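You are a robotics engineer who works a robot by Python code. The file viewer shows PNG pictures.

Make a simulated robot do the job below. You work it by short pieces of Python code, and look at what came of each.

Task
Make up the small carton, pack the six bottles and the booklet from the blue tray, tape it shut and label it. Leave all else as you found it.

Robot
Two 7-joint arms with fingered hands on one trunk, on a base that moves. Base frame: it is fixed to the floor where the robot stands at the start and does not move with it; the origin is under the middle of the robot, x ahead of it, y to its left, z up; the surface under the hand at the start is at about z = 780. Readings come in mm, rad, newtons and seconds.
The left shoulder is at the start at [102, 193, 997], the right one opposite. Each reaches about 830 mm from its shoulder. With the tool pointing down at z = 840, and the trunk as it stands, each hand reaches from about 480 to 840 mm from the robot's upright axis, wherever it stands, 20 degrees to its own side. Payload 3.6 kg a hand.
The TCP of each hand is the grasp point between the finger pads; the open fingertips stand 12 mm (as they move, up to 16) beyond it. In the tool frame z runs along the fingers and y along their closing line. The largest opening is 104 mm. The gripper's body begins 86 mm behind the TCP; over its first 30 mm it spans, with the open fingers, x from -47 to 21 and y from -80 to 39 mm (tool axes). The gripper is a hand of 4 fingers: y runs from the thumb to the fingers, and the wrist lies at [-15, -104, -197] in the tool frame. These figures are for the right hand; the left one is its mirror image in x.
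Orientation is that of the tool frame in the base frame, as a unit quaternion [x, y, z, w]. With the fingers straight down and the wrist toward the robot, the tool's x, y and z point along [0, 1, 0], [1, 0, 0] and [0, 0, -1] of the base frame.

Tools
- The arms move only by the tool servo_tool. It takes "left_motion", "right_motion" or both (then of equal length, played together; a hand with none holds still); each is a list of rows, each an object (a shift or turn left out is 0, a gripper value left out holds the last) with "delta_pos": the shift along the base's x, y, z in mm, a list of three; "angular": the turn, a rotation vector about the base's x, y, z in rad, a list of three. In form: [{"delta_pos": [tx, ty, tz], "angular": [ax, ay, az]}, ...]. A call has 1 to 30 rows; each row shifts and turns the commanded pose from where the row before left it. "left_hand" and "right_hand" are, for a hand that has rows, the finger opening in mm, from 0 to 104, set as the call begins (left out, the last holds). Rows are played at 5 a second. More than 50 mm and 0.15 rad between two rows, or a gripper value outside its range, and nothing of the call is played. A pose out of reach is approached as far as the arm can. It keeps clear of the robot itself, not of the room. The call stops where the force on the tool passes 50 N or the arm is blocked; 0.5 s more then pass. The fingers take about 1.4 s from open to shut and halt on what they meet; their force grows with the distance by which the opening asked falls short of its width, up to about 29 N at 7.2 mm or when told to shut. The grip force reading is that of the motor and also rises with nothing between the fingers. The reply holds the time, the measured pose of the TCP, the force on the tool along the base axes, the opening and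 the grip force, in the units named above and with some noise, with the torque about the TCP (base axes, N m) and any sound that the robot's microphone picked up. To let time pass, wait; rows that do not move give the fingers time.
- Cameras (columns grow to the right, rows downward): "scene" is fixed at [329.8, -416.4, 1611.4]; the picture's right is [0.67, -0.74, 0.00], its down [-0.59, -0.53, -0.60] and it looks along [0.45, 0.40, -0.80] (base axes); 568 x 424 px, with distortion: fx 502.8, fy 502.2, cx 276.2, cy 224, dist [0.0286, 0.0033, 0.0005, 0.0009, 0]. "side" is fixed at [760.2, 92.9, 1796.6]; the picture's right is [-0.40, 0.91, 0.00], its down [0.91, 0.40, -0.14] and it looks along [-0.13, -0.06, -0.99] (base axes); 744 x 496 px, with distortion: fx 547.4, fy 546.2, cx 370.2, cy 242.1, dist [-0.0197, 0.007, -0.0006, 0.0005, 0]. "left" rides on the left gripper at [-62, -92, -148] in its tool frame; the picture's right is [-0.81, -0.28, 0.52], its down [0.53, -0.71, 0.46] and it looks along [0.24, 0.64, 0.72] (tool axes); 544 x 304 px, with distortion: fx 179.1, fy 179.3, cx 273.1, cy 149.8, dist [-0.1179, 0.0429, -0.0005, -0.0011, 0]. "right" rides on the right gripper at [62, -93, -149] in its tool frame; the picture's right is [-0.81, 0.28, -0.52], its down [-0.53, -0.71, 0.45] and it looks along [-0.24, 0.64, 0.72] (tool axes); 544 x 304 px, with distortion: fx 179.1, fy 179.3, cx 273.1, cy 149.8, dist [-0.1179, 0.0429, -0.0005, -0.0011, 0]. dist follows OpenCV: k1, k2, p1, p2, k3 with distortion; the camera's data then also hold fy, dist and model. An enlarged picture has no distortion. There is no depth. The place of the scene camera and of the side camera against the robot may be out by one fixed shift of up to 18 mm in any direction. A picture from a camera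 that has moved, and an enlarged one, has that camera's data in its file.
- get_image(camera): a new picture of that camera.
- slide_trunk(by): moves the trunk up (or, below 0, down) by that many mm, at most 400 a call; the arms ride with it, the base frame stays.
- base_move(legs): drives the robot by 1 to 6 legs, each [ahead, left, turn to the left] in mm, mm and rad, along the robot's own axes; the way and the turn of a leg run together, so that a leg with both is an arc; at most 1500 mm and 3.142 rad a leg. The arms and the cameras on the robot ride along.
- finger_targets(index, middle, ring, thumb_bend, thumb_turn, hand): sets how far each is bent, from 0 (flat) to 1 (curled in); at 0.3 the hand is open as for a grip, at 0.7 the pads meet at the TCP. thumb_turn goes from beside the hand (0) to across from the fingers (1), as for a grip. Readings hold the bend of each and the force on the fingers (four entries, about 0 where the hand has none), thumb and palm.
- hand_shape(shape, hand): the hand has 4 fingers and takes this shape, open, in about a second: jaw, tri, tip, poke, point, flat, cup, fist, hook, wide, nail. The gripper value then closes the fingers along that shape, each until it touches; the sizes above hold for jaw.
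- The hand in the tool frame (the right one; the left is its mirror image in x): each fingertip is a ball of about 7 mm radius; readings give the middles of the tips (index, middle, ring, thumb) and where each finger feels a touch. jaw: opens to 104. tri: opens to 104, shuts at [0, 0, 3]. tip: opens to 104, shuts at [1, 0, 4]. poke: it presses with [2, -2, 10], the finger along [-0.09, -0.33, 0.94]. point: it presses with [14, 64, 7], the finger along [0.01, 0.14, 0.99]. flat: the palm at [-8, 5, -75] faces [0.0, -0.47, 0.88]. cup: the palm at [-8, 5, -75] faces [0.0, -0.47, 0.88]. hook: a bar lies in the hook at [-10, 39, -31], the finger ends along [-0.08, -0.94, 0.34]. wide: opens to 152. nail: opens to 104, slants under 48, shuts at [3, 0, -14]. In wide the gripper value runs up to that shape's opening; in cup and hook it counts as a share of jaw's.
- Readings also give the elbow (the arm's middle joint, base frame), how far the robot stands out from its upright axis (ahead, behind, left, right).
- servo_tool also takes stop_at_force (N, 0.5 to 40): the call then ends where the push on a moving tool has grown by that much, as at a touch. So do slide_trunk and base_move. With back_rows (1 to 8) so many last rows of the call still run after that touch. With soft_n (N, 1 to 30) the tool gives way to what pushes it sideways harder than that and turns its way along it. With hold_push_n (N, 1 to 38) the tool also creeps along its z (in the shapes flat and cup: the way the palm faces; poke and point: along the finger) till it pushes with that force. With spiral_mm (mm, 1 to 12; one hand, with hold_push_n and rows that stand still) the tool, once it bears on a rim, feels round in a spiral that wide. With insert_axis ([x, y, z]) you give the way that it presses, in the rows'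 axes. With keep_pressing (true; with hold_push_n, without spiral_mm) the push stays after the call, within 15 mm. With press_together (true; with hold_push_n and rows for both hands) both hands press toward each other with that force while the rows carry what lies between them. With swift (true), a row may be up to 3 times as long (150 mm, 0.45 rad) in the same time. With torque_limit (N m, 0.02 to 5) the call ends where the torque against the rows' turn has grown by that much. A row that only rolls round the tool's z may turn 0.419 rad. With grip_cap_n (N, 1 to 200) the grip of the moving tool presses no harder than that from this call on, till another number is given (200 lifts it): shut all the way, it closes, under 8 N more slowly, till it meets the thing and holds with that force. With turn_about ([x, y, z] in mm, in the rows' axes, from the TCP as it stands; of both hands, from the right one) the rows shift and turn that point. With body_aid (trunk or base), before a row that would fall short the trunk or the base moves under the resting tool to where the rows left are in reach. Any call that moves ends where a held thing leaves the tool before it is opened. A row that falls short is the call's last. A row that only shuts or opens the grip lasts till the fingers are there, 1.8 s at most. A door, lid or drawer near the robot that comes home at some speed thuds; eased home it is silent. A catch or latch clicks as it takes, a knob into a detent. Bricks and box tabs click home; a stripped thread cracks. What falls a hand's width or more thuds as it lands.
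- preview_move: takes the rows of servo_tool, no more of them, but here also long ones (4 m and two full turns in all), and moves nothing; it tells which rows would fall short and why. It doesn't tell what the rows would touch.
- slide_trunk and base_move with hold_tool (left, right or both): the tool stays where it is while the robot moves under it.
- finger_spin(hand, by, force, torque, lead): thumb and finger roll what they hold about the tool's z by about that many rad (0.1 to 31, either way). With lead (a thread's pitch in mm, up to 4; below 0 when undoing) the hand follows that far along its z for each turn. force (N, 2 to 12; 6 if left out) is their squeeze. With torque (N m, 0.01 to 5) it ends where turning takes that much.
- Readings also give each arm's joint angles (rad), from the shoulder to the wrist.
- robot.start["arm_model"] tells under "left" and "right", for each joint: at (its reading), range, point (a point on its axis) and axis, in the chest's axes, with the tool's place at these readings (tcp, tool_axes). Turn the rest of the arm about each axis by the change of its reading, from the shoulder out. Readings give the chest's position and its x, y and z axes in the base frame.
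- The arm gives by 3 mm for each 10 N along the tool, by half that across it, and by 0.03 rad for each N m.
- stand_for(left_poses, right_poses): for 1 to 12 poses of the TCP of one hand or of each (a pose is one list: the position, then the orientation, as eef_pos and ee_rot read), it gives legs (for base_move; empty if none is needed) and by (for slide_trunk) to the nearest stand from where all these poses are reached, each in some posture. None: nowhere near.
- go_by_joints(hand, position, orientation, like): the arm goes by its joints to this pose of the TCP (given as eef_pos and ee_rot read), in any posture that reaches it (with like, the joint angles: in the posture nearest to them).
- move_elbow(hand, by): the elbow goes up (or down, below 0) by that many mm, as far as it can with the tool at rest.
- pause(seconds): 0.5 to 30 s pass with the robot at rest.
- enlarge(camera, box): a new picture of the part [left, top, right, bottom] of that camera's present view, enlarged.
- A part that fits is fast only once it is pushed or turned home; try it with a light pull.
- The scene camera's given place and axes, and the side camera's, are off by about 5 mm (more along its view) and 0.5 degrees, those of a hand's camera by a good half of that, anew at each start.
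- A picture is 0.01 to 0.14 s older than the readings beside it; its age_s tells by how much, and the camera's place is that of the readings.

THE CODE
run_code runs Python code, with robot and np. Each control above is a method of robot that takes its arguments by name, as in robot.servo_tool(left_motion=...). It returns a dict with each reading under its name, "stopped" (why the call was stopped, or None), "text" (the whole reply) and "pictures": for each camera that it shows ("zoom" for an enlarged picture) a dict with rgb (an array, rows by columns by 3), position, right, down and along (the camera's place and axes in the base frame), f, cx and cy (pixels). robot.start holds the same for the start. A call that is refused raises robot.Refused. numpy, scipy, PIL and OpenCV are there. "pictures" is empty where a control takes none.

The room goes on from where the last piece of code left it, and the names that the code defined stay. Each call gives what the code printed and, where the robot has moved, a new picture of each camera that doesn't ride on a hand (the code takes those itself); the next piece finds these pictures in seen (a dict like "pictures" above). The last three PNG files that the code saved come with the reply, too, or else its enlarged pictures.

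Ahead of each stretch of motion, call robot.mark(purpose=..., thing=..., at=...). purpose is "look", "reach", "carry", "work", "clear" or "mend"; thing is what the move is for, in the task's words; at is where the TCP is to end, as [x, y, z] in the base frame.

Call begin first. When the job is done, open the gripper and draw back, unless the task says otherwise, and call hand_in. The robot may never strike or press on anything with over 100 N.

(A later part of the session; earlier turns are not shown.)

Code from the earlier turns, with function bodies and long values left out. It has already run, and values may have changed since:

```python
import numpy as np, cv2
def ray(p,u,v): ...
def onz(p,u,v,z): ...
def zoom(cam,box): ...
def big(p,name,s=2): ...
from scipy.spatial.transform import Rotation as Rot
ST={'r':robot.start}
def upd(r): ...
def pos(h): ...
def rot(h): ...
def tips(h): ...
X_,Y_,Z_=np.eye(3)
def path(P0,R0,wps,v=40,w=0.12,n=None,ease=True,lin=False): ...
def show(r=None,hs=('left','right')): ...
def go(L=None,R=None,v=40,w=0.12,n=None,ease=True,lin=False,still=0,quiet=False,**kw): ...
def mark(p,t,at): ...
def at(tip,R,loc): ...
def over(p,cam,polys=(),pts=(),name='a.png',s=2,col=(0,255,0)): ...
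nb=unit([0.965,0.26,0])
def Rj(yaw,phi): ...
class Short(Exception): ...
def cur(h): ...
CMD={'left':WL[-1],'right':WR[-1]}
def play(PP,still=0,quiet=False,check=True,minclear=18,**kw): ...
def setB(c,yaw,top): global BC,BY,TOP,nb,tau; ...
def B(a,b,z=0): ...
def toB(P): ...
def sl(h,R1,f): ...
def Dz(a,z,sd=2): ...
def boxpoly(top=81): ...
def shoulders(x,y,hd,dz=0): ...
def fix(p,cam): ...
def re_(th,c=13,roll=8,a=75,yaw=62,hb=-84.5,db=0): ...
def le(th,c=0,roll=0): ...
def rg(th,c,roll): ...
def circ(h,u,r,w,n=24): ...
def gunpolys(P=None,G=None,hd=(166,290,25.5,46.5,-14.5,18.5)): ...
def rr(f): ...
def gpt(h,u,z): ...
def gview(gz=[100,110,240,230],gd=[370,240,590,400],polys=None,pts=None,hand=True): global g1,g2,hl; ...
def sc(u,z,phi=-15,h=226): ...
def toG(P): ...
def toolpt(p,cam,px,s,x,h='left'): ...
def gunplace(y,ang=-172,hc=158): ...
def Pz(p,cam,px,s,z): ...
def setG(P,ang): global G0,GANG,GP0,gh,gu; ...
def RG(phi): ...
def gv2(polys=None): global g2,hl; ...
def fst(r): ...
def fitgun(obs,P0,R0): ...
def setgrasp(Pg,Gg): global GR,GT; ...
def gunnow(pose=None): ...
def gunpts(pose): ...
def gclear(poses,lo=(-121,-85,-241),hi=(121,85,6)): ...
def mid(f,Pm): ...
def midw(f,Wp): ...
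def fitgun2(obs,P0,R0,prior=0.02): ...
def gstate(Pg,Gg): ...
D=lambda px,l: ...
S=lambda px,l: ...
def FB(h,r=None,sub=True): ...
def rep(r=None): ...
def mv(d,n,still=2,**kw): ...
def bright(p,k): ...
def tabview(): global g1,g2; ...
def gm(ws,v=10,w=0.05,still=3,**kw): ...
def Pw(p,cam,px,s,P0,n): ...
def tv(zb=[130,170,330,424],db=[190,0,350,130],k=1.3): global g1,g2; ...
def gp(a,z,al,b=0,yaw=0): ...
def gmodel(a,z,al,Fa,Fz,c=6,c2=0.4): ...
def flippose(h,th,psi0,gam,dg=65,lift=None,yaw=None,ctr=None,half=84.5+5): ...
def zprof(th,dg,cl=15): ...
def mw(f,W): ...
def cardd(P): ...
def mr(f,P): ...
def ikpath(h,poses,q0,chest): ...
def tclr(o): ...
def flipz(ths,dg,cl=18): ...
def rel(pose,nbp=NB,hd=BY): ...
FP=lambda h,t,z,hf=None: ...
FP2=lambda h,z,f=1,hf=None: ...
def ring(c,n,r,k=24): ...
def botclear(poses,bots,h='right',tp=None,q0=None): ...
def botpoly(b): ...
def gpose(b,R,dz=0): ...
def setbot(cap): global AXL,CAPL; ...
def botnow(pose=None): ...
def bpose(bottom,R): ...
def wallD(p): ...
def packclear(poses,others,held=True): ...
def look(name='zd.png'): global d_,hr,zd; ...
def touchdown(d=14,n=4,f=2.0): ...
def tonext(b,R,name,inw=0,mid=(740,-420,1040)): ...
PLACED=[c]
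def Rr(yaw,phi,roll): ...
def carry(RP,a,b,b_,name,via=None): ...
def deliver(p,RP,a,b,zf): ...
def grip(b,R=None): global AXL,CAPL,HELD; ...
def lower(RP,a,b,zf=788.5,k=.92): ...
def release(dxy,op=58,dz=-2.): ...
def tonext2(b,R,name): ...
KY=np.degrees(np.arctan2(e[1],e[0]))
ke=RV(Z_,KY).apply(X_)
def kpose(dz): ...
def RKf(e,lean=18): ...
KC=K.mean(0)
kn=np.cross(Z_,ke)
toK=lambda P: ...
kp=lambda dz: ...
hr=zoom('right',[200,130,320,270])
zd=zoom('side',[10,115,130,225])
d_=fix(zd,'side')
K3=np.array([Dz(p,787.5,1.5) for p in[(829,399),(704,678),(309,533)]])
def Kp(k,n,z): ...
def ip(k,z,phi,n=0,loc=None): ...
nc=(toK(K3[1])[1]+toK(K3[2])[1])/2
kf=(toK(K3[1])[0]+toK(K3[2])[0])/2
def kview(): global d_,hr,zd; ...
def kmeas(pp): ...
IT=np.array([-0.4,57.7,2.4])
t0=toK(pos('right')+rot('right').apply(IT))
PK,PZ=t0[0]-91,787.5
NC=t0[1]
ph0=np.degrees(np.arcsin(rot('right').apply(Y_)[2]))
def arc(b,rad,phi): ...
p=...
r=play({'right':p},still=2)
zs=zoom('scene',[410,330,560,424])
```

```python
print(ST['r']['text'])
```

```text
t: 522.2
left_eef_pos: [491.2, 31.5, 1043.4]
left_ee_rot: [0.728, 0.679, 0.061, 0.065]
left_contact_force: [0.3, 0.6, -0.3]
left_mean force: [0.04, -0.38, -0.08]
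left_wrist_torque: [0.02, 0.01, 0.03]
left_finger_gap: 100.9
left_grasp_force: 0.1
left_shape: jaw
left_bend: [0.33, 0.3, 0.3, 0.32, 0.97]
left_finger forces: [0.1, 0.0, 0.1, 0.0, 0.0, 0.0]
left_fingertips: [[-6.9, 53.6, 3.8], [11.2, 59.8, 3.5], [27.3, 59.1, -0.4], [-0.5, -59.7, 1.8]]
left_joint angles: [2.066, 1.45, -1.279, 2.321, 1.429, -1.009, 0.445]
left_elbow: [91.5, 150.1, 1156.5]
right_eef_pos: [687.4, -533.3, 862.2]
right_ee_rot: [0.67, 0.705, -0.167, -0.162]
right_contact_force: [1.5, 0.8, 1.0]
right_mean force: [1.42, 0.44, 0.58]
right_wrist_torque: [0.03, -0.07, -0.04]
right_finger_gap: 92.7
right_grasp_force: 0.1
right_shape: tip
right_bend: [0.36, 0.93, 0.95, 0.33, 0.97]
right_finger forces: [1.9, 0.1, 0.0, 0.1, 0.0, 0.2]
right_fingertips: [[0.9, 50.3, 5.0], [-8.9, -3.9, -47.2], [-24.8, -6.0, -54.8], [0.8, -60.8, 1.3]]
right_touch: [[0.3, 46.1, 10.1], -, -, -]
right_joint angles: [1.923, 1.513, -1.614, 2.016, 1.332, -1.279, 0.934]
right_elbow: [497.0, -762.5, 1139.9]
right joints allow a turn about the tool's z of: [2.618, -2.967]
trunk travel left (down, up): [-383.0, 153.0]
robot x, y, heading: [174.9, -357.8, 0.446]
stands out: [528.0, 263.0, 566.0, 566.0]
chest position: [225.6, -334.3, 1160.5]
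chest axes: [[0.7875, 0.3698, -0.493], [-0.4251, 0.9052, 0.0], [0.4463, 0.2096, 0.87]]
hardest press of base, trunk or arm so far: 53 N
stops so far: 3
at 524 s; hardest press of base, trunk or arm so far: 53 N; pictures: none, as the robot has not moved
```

```python
IT=np.array(ST['r']['right_fingertips'][0]); CMD.pop('right',None); WK=-91.7; NC=2.5
def under(b,th,s=84,extra=0):
    b_,t=np.radians([b,th]); C=np.array([WK+4.8*np.sin(b_),783]); e=np.array([np.cos(b_),np.sin(b_)]); m=np.array([np.sin(b_),-np.cos(b_)])
    return C+(s+6.9*np.cos(t)-extra)*e+6.9*np.sin(t)*m
print(under(35.9,13),toK(tips('right')[0]))
p=[ip(*under(b,th,s,x),ph,NC) for b,th,s,x,ph in[(39,18,84,.5,-29.5),(44,28,84,1,-34),(49,38,84,1,-38),(53,55,84,1,-40),(55,85,84,1,-40),(55,90,76,0,-39),(55,90,69,0,-37),(55,90,67,0,-36)]]
r=play({'right':p},still=2); CMD['right']=p[-1]; print(r['right_fingertips'],[toK(t) for t in tips('right')[[0,3]]])
kview(); zs=zoom('scene',[410,330,560,424]); big(bright(zs,1.3),'zd.png',1.6)
```

```text
[-14.5 834.9] [-14.2   3.4 835. ]
t 528.4 stopped: None
r pos [ 662.9 -534.7  868.3] F [ 1.6 -0.2  0.6] T [0.01, -0.08, 0.02] gap 90.9 grip 0.2 ff [1.8, 0.0, 0.0, 0.0, 0.1, 0.0]
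   left_mean force [0.11, -0.11, 0.0]
   right_mean force [1.22, 0.18, 0.87]
   right_touch [[0.3, 47.3, 10.5], None, None, None]
[[0.0, 48.7, 4.2], [-8.9, -3.9, -47.2], [-24.8, -6.0, -54.8], [0.8, -60.8, 1.3]] [array([-44.3,   2.1, 836.3]), array([-131.3,    3. ,  902.9])]
at 530 s; hardest press of base, trunk or arm so far: 53 N; pictures: scene, side, hr.png, zs.png, zd.png
```

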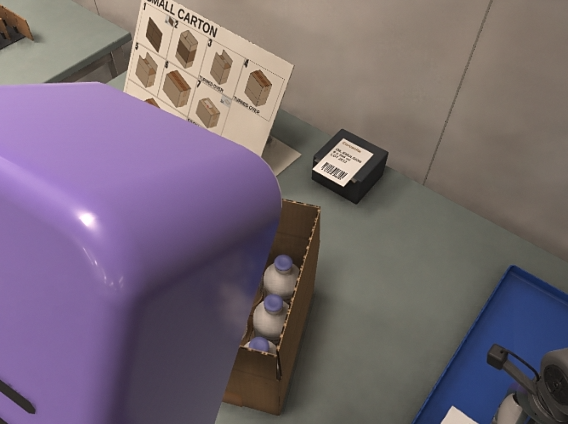

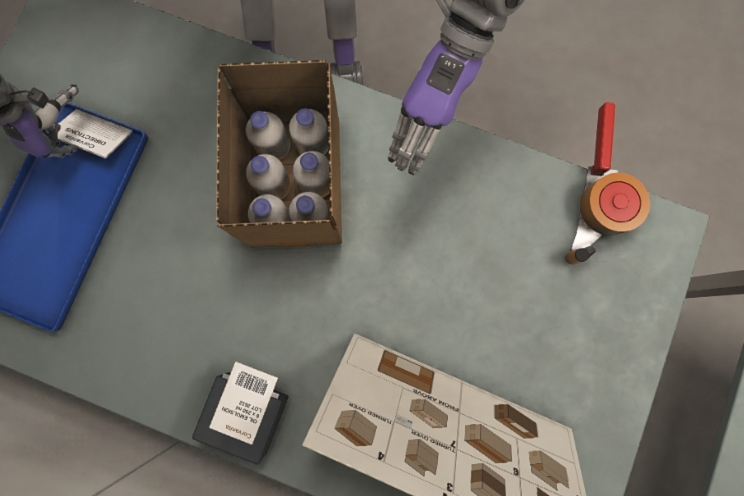

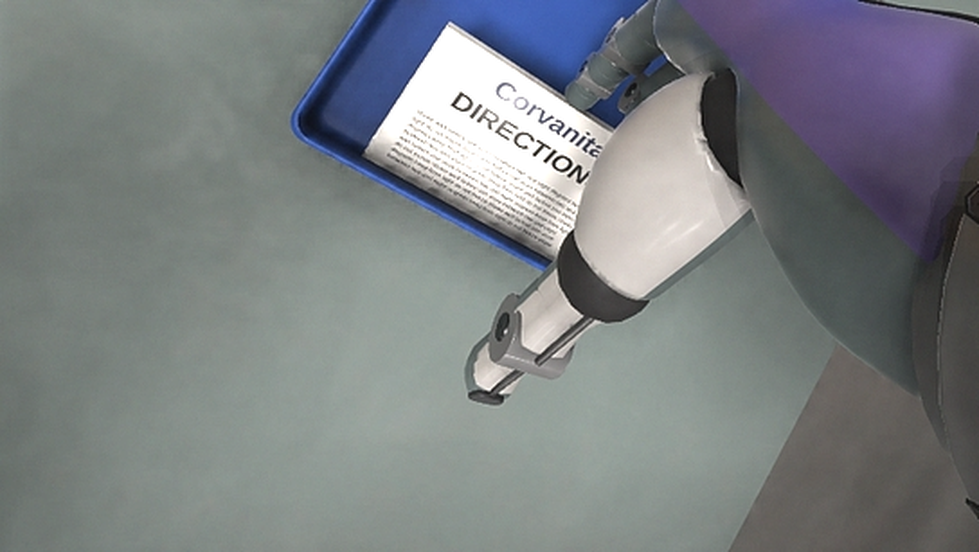

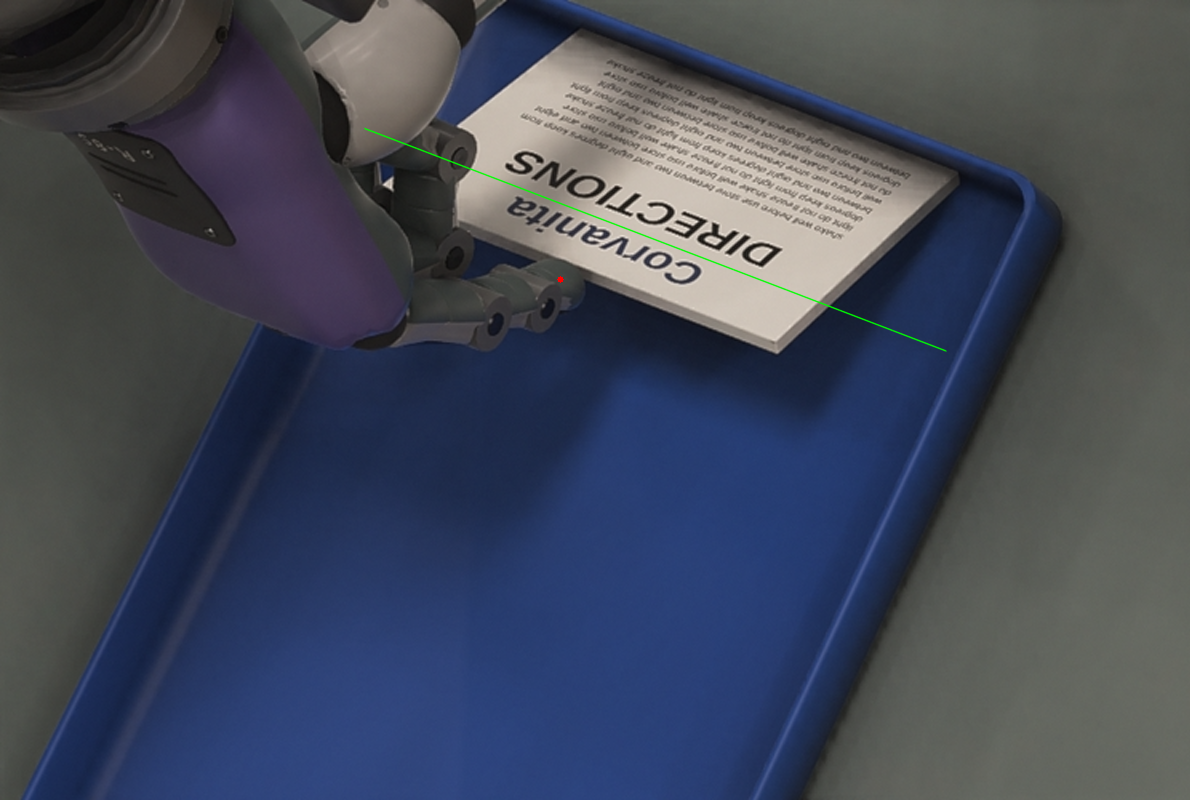

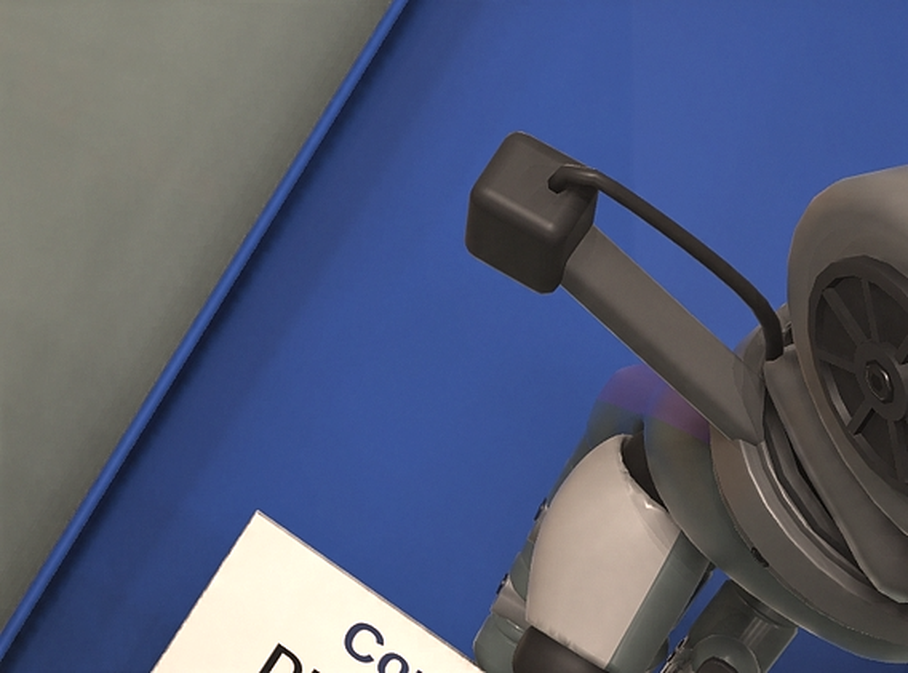

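```python
def kcorner(side_px,hand_px):
    a=fix(zd,'side'); b=fix(hr,'right'); f=lambda p,s:((p[0]+.5)/s-.5,(p[1]+.5)/s-.5)
    o1,d1=ray(a,*f(side_px,1.6)); o2,d2=ray(b,*f(hand_px,1.8)); t=np.linalg.lstsq(np.c_[d1,-d2],o2-o1,rcond=None)[0]
    return toK((o1+t[0]*d1+o2+t[1]*d2)/2),round(np.linalg.norm(o1+t[0]*d1-o2-t[1]*d2),1)
print(kcorner((775,342),(445,25)),kcorner((958,175),(363,157)))
CMD.pop('right',None)
r=upd(robot.servo_tool(right_motion=[{'delta_pos':[0,0,1.]},{'delta_pos':[0,0,1.]},{'delta_pos':[0,0,0]},{'delta_pos':[0,0,0]},{'delta_pos':[0,0,0]}],right_hand=52)); show(r,('right',)); print(r['right_fingertips'],[toK(t) for t in tips('right')[[0,3]]])
def kview():
    global hr,zd,d_
    hr=zoom('right',[170,120,330,304]); big(bright(hr,1.6),'hr.png',1.8); zd=zoom('side',[20,80,150,190]); d_=fix(zd,'side'); over(zd,'side',[],tips('right')[[0,3]],name='zs.png',s=1.6)
kview()
```

```text
(array([-49.6,  64.2, 837.1]), np.float64(0.6)) (array([-119.4,   62.6,  786.4]), np.float64(2.1))
t 533.3 stopped: None
r pos [ 663.6 -537.1  868.3] F [-0.1 -0.4  0.3] T [0.03, 0.0, 0.02] gap 49.7 grip 0.0 ff [0.2, 0.0, 0.1, 0.0, 0.0, 0.0]
   left_mean force [0.18, -0.21, 0.08]
   right_mean force [0.17, 0.03, 0.51]
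[[0.5, 28.8, 3.9], [-8.9, -4.1, -49.7], [-25.1, -7.3, -56.5], [0.6, -33.4, 3.5]] [array([-59.7,   0.1, 848.2]), array([-109.8,    0.4,  885.1])]
at 533 s; hardest press of base, trunk or arm so far: 53 N; pictures: scene, side, hr.png, zs.png
```

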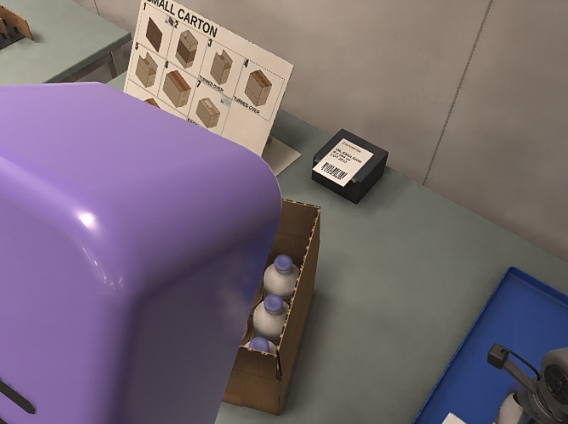

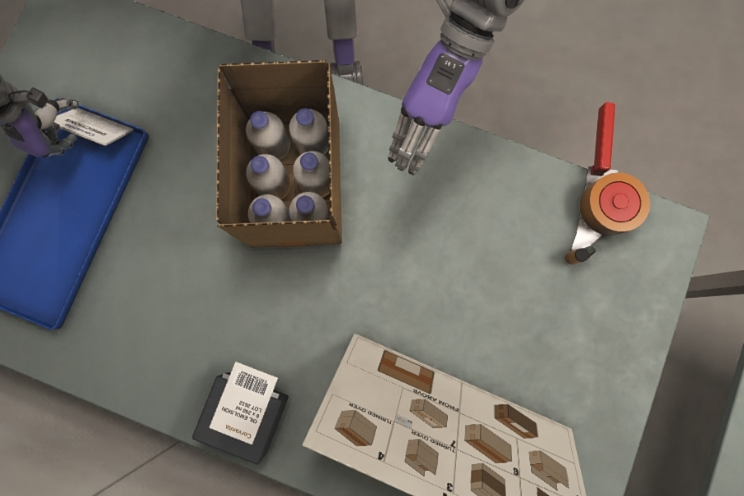

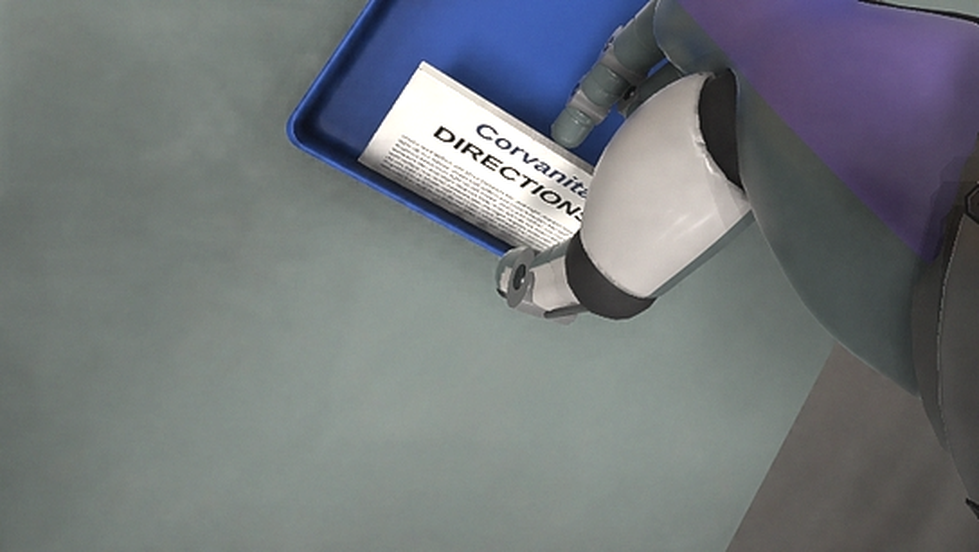

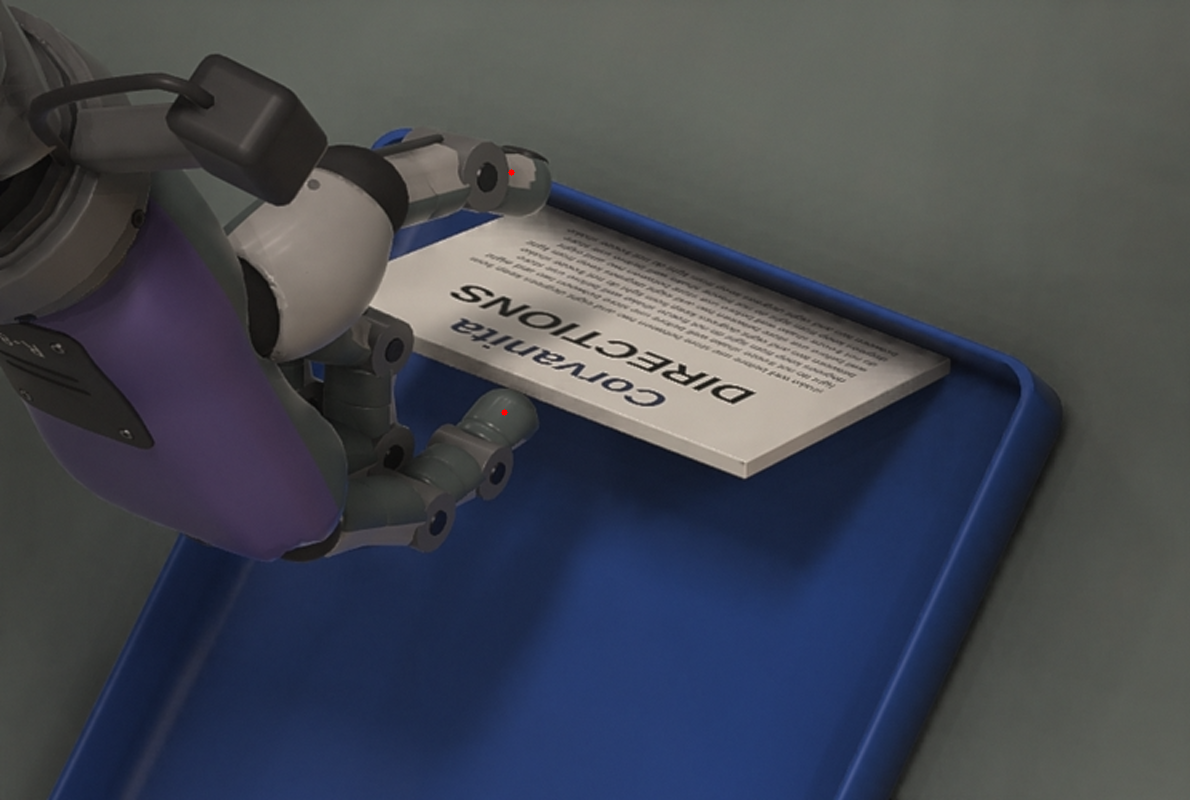

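```python
a1_,e1_=kcorner((744,463),(419,67)); a2_,e2_=kcorner((947,360),(360,160)); print(a1_,e1_,a2_,e2_)
n0=toK(Dz((947,360),786,1.6)) if False else None
qd=fix(zd,'side'); 
f=lambda p,z: toK(onz(qd,(p[0]+.5)/1.6-.5,(p[1]+.5)/1.6-.5,z))
print(f((947,360),786),f((950,373),783),f((520,386),a1_[2]),f((746,479),a1_[2]-3))
zd=zoom('side',[45,115,85,150]); big(bright(zd,1.7),'zs.png',1.5)
hr=zoom('right',[245,175,305,235]); big(bright(hr,1.7),'hr.png',1.5)
```

```text
[-69.   63.4 852.8] 0.8 [-122.4   62.7  787.7] 1.7
[-121.9   62.   786. ] [-119.4   62.5  783. ] [-66.6   3.8 852.8] [-65.5  63.7 849.8]
at 533 s; hardest press of base, trunk or arm so far: 53 N; pictures: zs.png, hr.png
```

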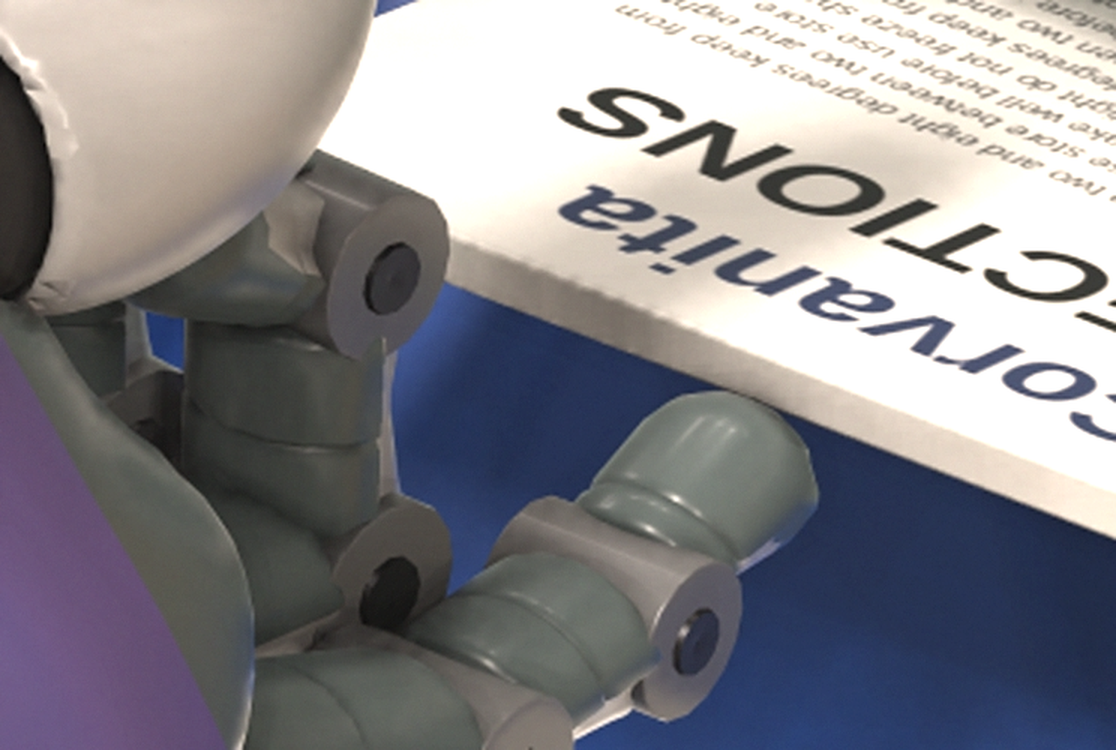

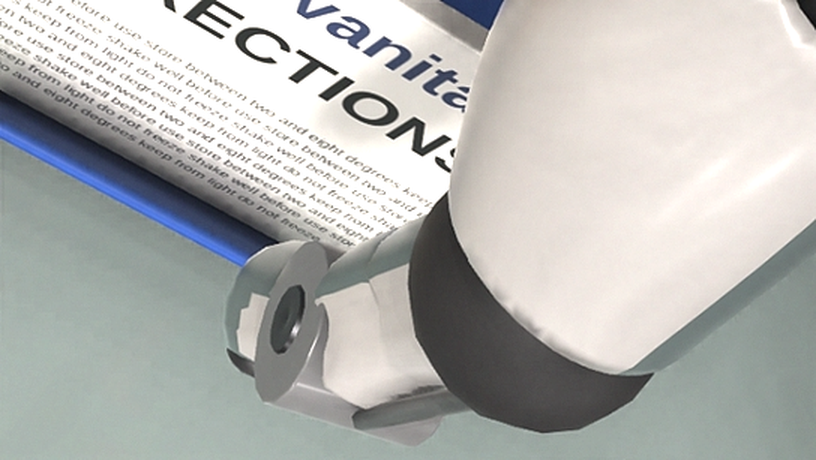

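```python
IT=np.array(ST['r']['right_fingertips'][0]); CMD.pop('right',None); ph=-37
e=np.array([.629,.777]); m=np.array([.777,-.629]); E=np.array([-65.5,849.8])
p=[ip(*(E+s*e+t*m),ph,n) for s,t,n in[(-1,7,1),(-8,7,2),(-15,7,3),(-18,7,3)]]
mark('mend','pinch the standing booklet',p[-1][0])
r=play({'right':p},still=1); print(r['right_fingertips'],[toK(t) for t in tips('right')[[0,3]]])
kview()
```

```text
t 534.5 stopped: None
r pos [ 650.9 -533.4  855. ] F [-0.3  0.3  0. ] T [-0.03, -0.01, -0.01] gap 51.3 grip 0.1 ff [0.0, 0.1, 0.1, 0.0, 0.0, 0.0]
   right off by [-1.3  1.5  3.1] 0.3 deg
[[-0.7, 32.9, 4.6], [-9.4, -3.9, -47.5], [-24.5, -7.2, -55.4], [-0.1, -33.0, 3.0]] [array([-69.7,   3.5, 831.5]), array([-121.4,    3.8,  872.5])]
at 535 s; hardest press of base, trunk or arm so far: 53 N; pictures: scene, side, hr.png, zs.png
```

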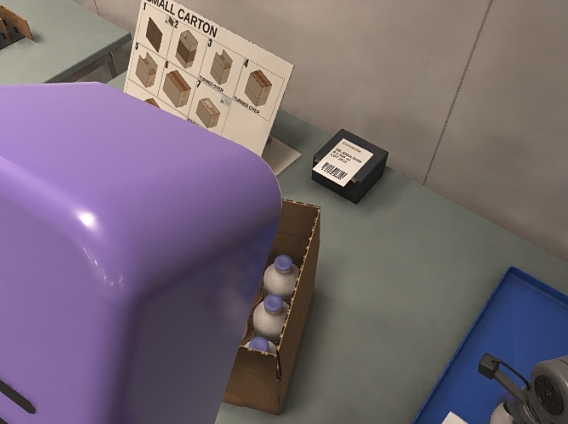

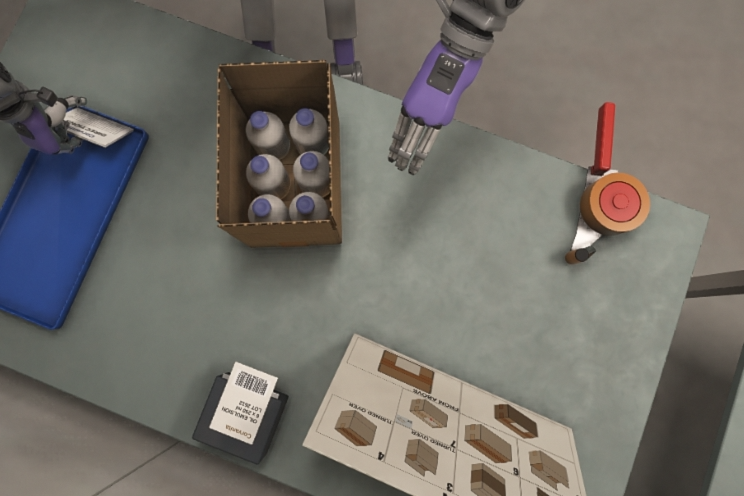

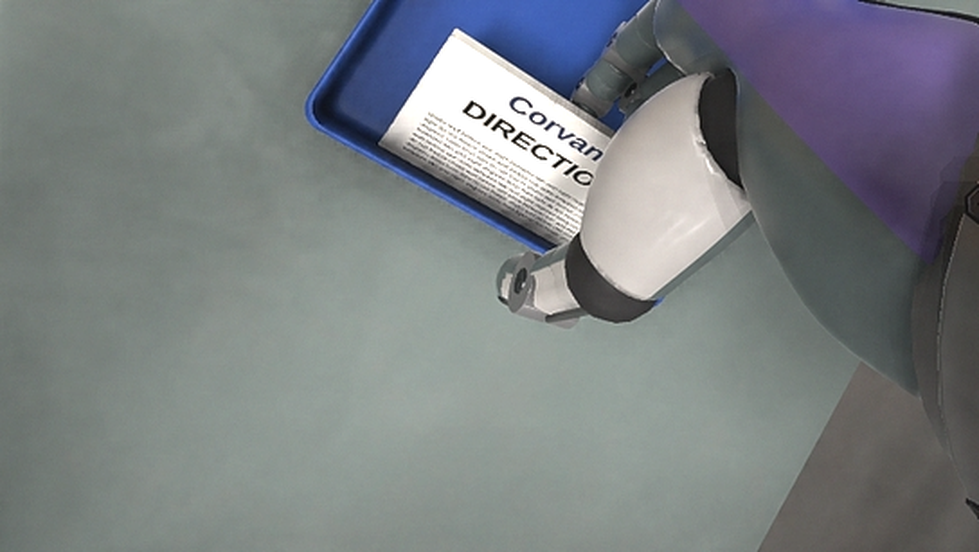

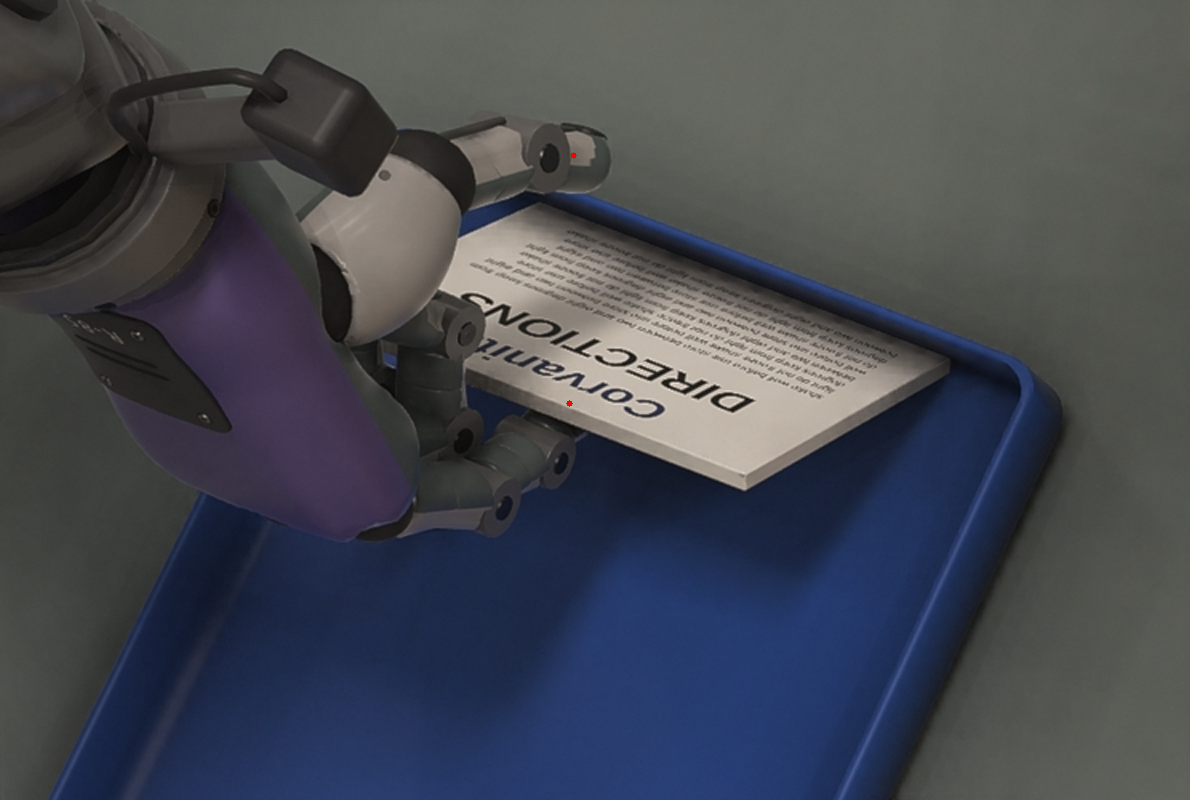

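```python
yv=rot('right').apply(Y_)
r=upd(robot.servo_tool(right_motion=[{'delta_pos':list(yv*d)} for d in(8,7,5,0,0,0,0)],right_hand=0,grip_cap_n=12)); show(r,('right',)); print(r['right_fingertips'],[toK(t) for t in tips('right')[[0,3]]])
kview()
```

```text
t 536.4 stopped: None
r pos [ 667.5 -532.   841.4] F [0.  0.2 0.3] T [0.0, -0.03, 0.0] gap 1.7 grip 0.0 ff [0.5, 0.1, 0.0, 0.1, 0.3, 0.1]
   left_mean force [0.18, -0.13, -0.2]
   right_mean force [0.41, 0.05, -0.18]
   right_touch [[1.4, 1.9, 5.2], None, None, [-0.8, -3.9, 3.4]]
[[0.8, 7.4, 5.7], [-9.4, -3.9, -47.5], [-24.5, -7.2, -55.4], [-0.2, -11.1, 2.4]] [array([-74.1,   5.5, 832.4]), array([-86.9,   4.4, 846.2])]
at 536 s; hardest press of base, trunk or arm so far: 53 N; pictures: scene, side, hr.png, zs.png
```

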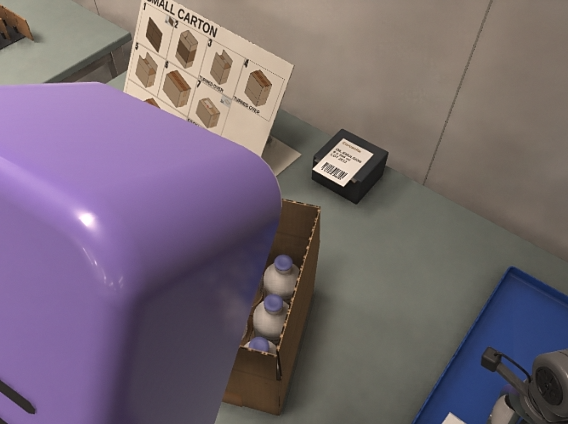

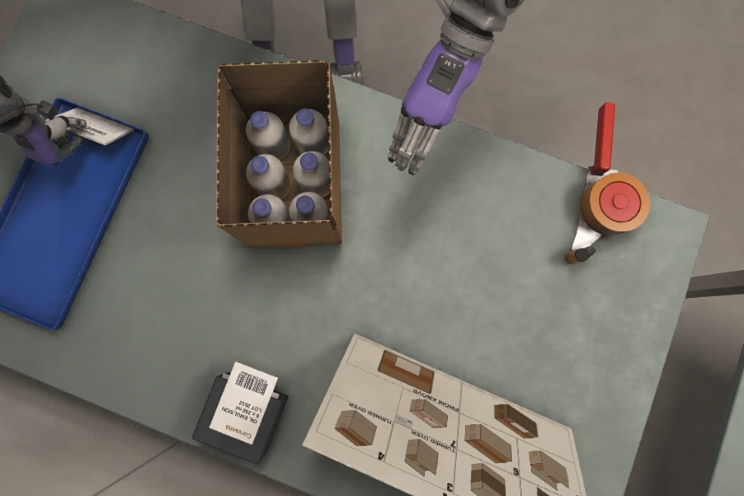

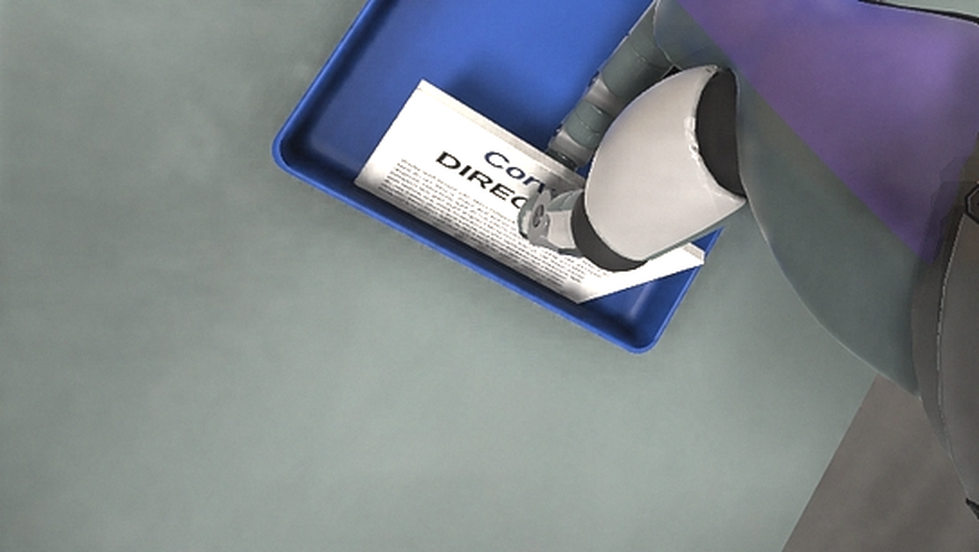

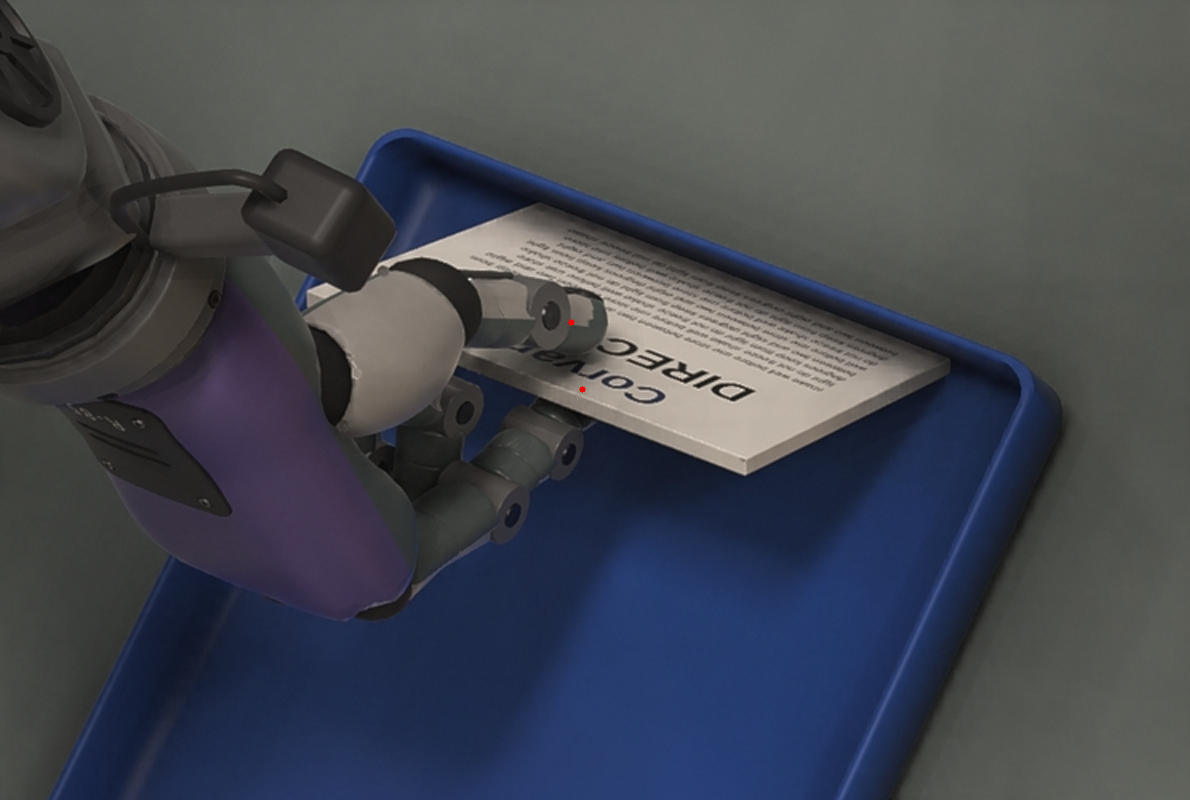

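```python
PLACED=PLACED[:5]+[B(73,-36,-17)]
def kpts(pose):
    P,R=pose; return P+R.apply(np.array([(x,-1.5,z) for x in(-60,-30,0,30,58) for z in(-14,28,70)],float))
RB=Rj(BY,-50); FE=np.array([0,-1.5,70.])
CMD.pop('right',None); P0,R0=cur('right')
mark('carry','booklet into the carton',at(B(-78,-3,-14),RB,FE)[0])
r=upd(robot.servo_tool(right_motion=[{'delta_pos':[0,0,0]},{'delta_pos':[1,0,1.]}])); show(r,('right',))
if min(r['right_finger forces'][0],r['right_finger forces'][4])<3: raise Short('weak')
P0,R0=cur('right')
W=[(P0+[10,0,45],R0),(np.array([680,-440,1010.]),sl('right',RB,.3)),at(B(-55,-150,108),sl('right',RB,.7),FE),at(B(-72,-3,102),RB,FE)]
p=path(P0,R0,W,38,0.1); print(len(p),[round(min(wallD(q) for q in kpts(x))) for x in p],[c[0] for c in packclear(p,[],False)])
r=play({'right':p},still=1); print(r['right_fingertips'],r['right_joint angles'])
HELD=False
def look2():
    global zd,d_,hr
    zd=zoom('side',[170,0,380,260]); d_=fix(zd,'side'); hr=zoom('right',[130,70,370,304]); k=kpts((pos('right'),rot('right')))
    pl=boxpoly(84)+[ring(q,Z_,15) for q in PLACED]+[k[[0,2,14,12,0]]]
    zd2=dict(zd); zd2['rgb']=np.clip(zd['rgb']*1.4,0,255); over(zd2,'side',pl,name='zd.png',s=1.8); over(hr,'right',pl,name='hr.png',s=2)
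look2()
```

```text
t 537.3 stopped: None
r pos [ 669.4 -533.   843. ] F [ 0.5 -0.2  0.6] T [-0.07, 0.0, -0.05] gap 0.8 grip 12.2 ff [12.5, 0.1, 0.0, 0.0, 12.1, 0.0]
   right_touch [[7.3, 1.0, 4.0], None, None, [2.4, -3.6, 3.3]]
16 [227, 229, 217, 198, 175, 152, 129, 104, 77, 49, 26, 24, 23, 21, 18, 23] [230, 235, 231, 222, 214, 208, 186, 162, 135, 108, 80, 52, 37, 39, 47, 56]
t 541.2 stopped: None
r pos [ 574.9 -163.3 1086. ] F [-0.1  0.1 -0.9] T [0.02, 0.0, 0.03] gap 0.0 grip 11.8 ff [11.4, 0.0, 0.0, 0.0, 11.1, 0.1]
   right_touch [[0.8, 2.0, 4.3], None, None, [-0.3, -2.8, 3.5]]
   right off by [ 2.  -2.3 -0.8] 0.3 deg
[[1.9, 5.1, 5.4], [-9.6, -2.5, -58.4], [-25.0, -4.6, -66.2], [0.1, -8.4, 2.5]] [2.429, 0.257, -1.618, 1.311, 2.08, -1.799, 1.082]
at 541 s; hardest press of base, trunk or arm so far: 53 N; pictures: scene, side, zd.png, hr.png
```

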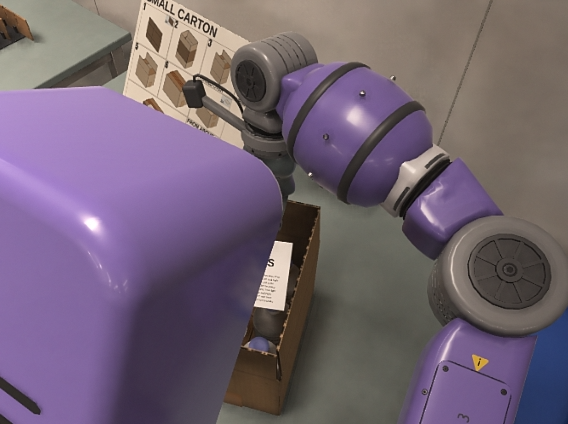

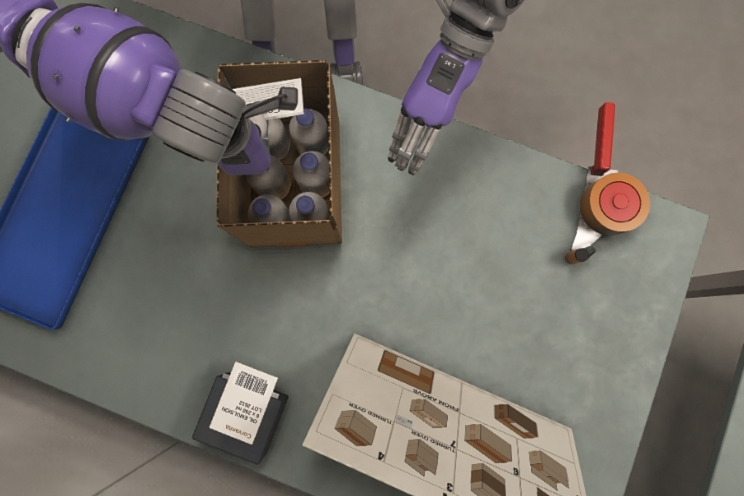

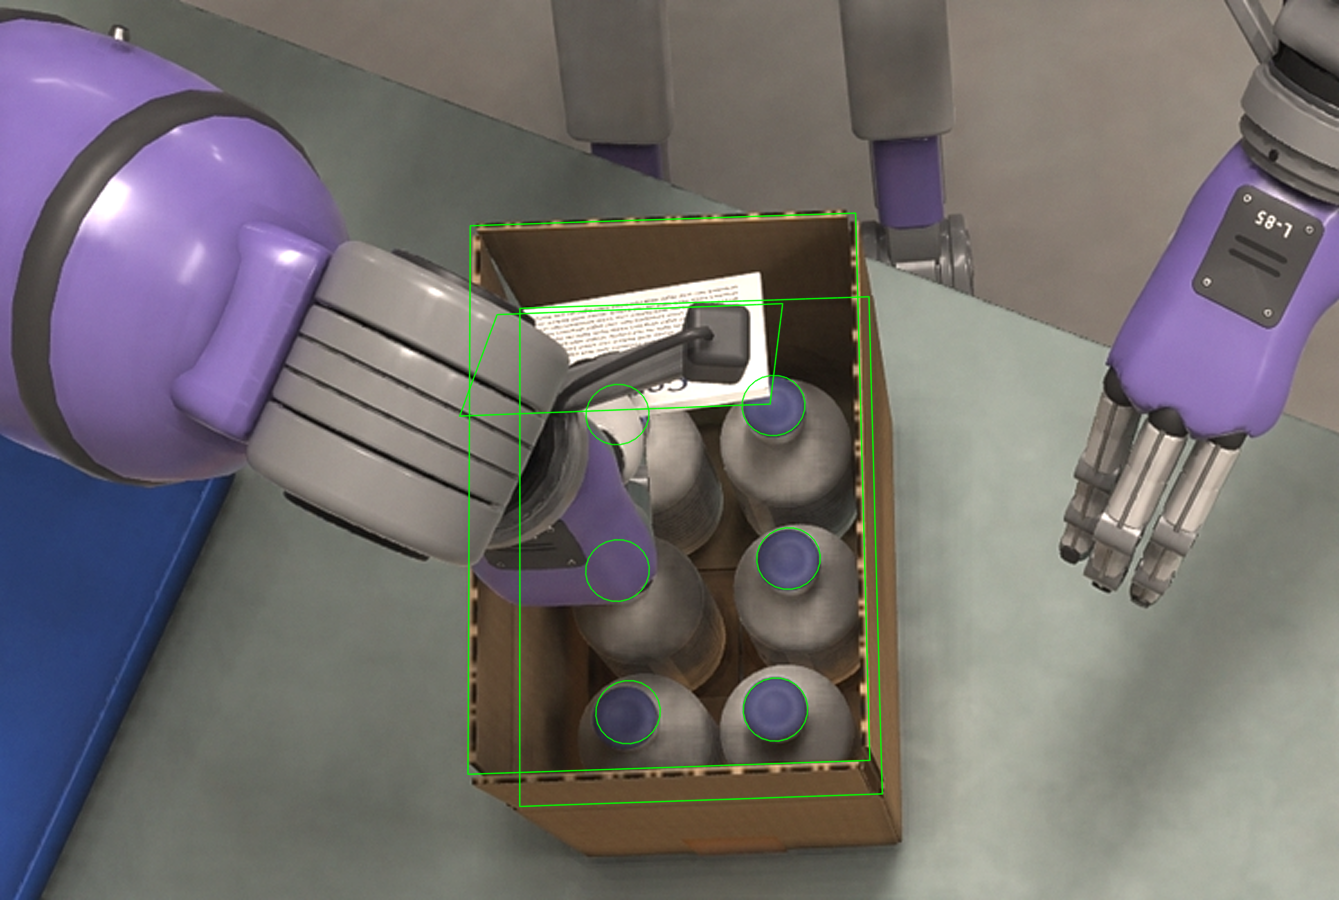

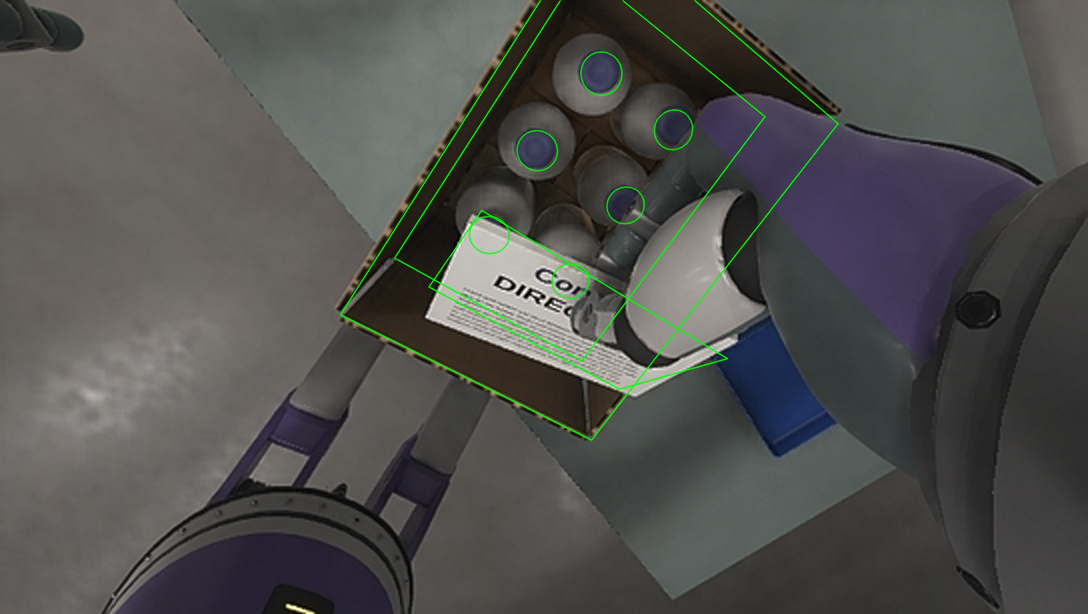

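```python
P,R=pos('right'),rot('right')
obs=[(zd,'side',1.8,(761,272),(59,-2.4,84)),(zd,'side',1.8,(770,398),(59,-2.4,0)),(hr,'right',2,(426,317),(59,-2.4,84)),(hr,'right',2,(469,219),(59,-2.4,0)),(hr,'right',2,(636,396),(-59,-2.4,84))]
Pk,Rk=fitgun2(obs,P+R.apply([-1,-1.5,-14]),R)
KT=R.inv().apply(Pk-P); KR=R.inv()*Rk; print(KT.round(1),np.degrees(KR.as_rotvec()).round(1))
def kpts(pose):
    P,R=pose; return P+R.apply(KT+KR.apply(np.array([(x,0,z) for x in(-59,-30,0,30,59) for z in(0,42,84)],float)))
print(np.round([toB(q) for q in kpts((P,R))[[0,2,14,12]]],1))
k=kpts((P,R)); over(hr,'right',[k[[0,2,14,12,0]]],name='hr.png',s=2)
```

```text
res mm [ 0.3  0.1  0.7 -1.5  0.1  0.2  1.4 -0.8  0.   0. ]
[  0.8   3.1 -17.1] [ 7.4 -5.2 -4.9]
[[  6.  -63.6 152.7]
 [-64.1 -71.9 107.1]
 [-79.2  45.1 109.1]
 [ -9.1  53.4 154.7]]
at 541 s; hardest press of base, trunk or arm so far: 53 N; pictures: hr.png
```

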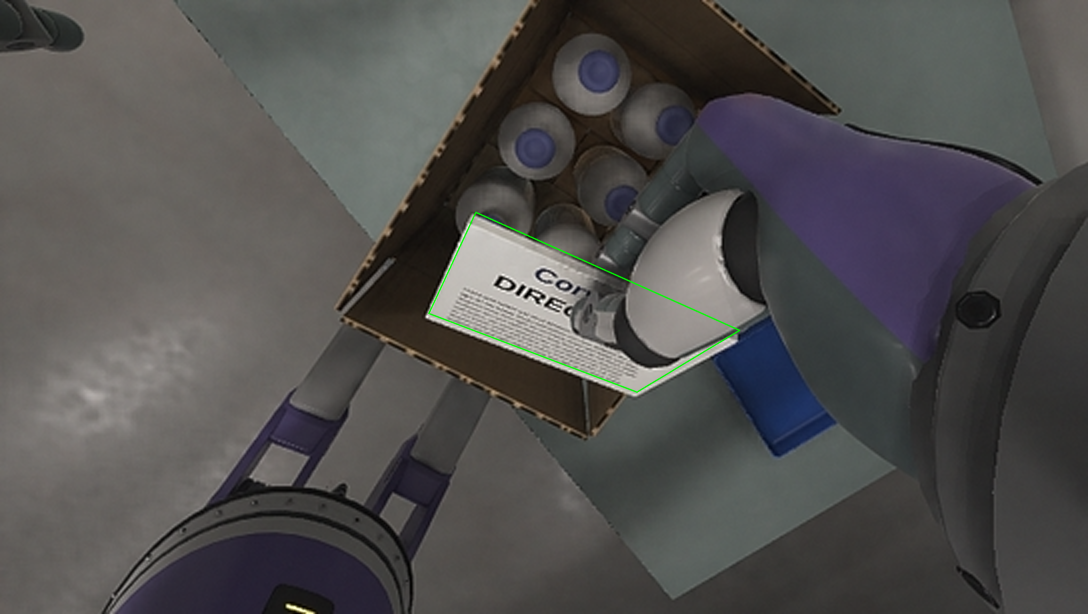

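```python
def kpose2(a,b,z,tilt):
    zz_=-np.cos(np.radians(tilt))*tau-np.sin(np.radians(tilt))*Z_; Rk=Rot.from_matrix(np.stack([nb,np.cross(zz_,nb),zz_],1)); R=Rk*KR.inv()
    return at(B(a,b,z),R,KT+KR.apply([0,0,84]))
CMD.pop('right',None)
W=[kpose2(-76,-2,80,32),kpose2(-79,-2,5,30),kpose2(-79,-2,-13.5,29)]
p=path(*cur('right'),W[:2],26,0.06)+path(*W[1],W[2:],7,0.06); print([round(min(wallD(q) for q in kpts(x))) for x in p],[c[0] for c in packclear(p,[],False)],toB(p[-1][0]),np.degrees(np.arcsin(p[-1][1].apply(Y_)[2])))
r=play({'right':p},still=2); CMD['right']=p[-1]; print(np.round([toB(q) for q in kpts((pos('right'),rot('right')))[[0,2,14,12]]],1))
look2()
```

```text
[20, 16, 18, 18, 18, 19, 19, 19, 19, 19, 20] [51, 46, 42, 34, 26, 23, 23, 24, 23, 22, 22] [-21.1  -1.   19.5] -53.52738885018774
t 543.8 stopped: None
r pos [ 564.5 -159.1  960.6] F [-1.2  0.2  0.4] T [-0.01, 0.03, 0.01] gap 0.0 grip 11.5 ff [12.2, 0.1, 0.0, 0.0, 12.2, 0.0]
   left_mean force [0.35, 0.03, -0.11]
   right_mean force [-0.04, -0.22, 0.32]
   right_touch [[2.8, 1.2, 4.1], None, None, [2.3, -3.7, 2.6]]
   right off by [-4.2  1.7  0.1] 0.4 deg
[[ -8.6 -57.6  27.1]
 [-82.3 -57.4 -13.2]
 [-82.1  60.6 -13. ]
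 [ -8.4  60.4  27.3]]
at 544 s; hardest press of base, trunk or arm so far: 53 N; pictures: scene, side, zd.png, hr.png
```

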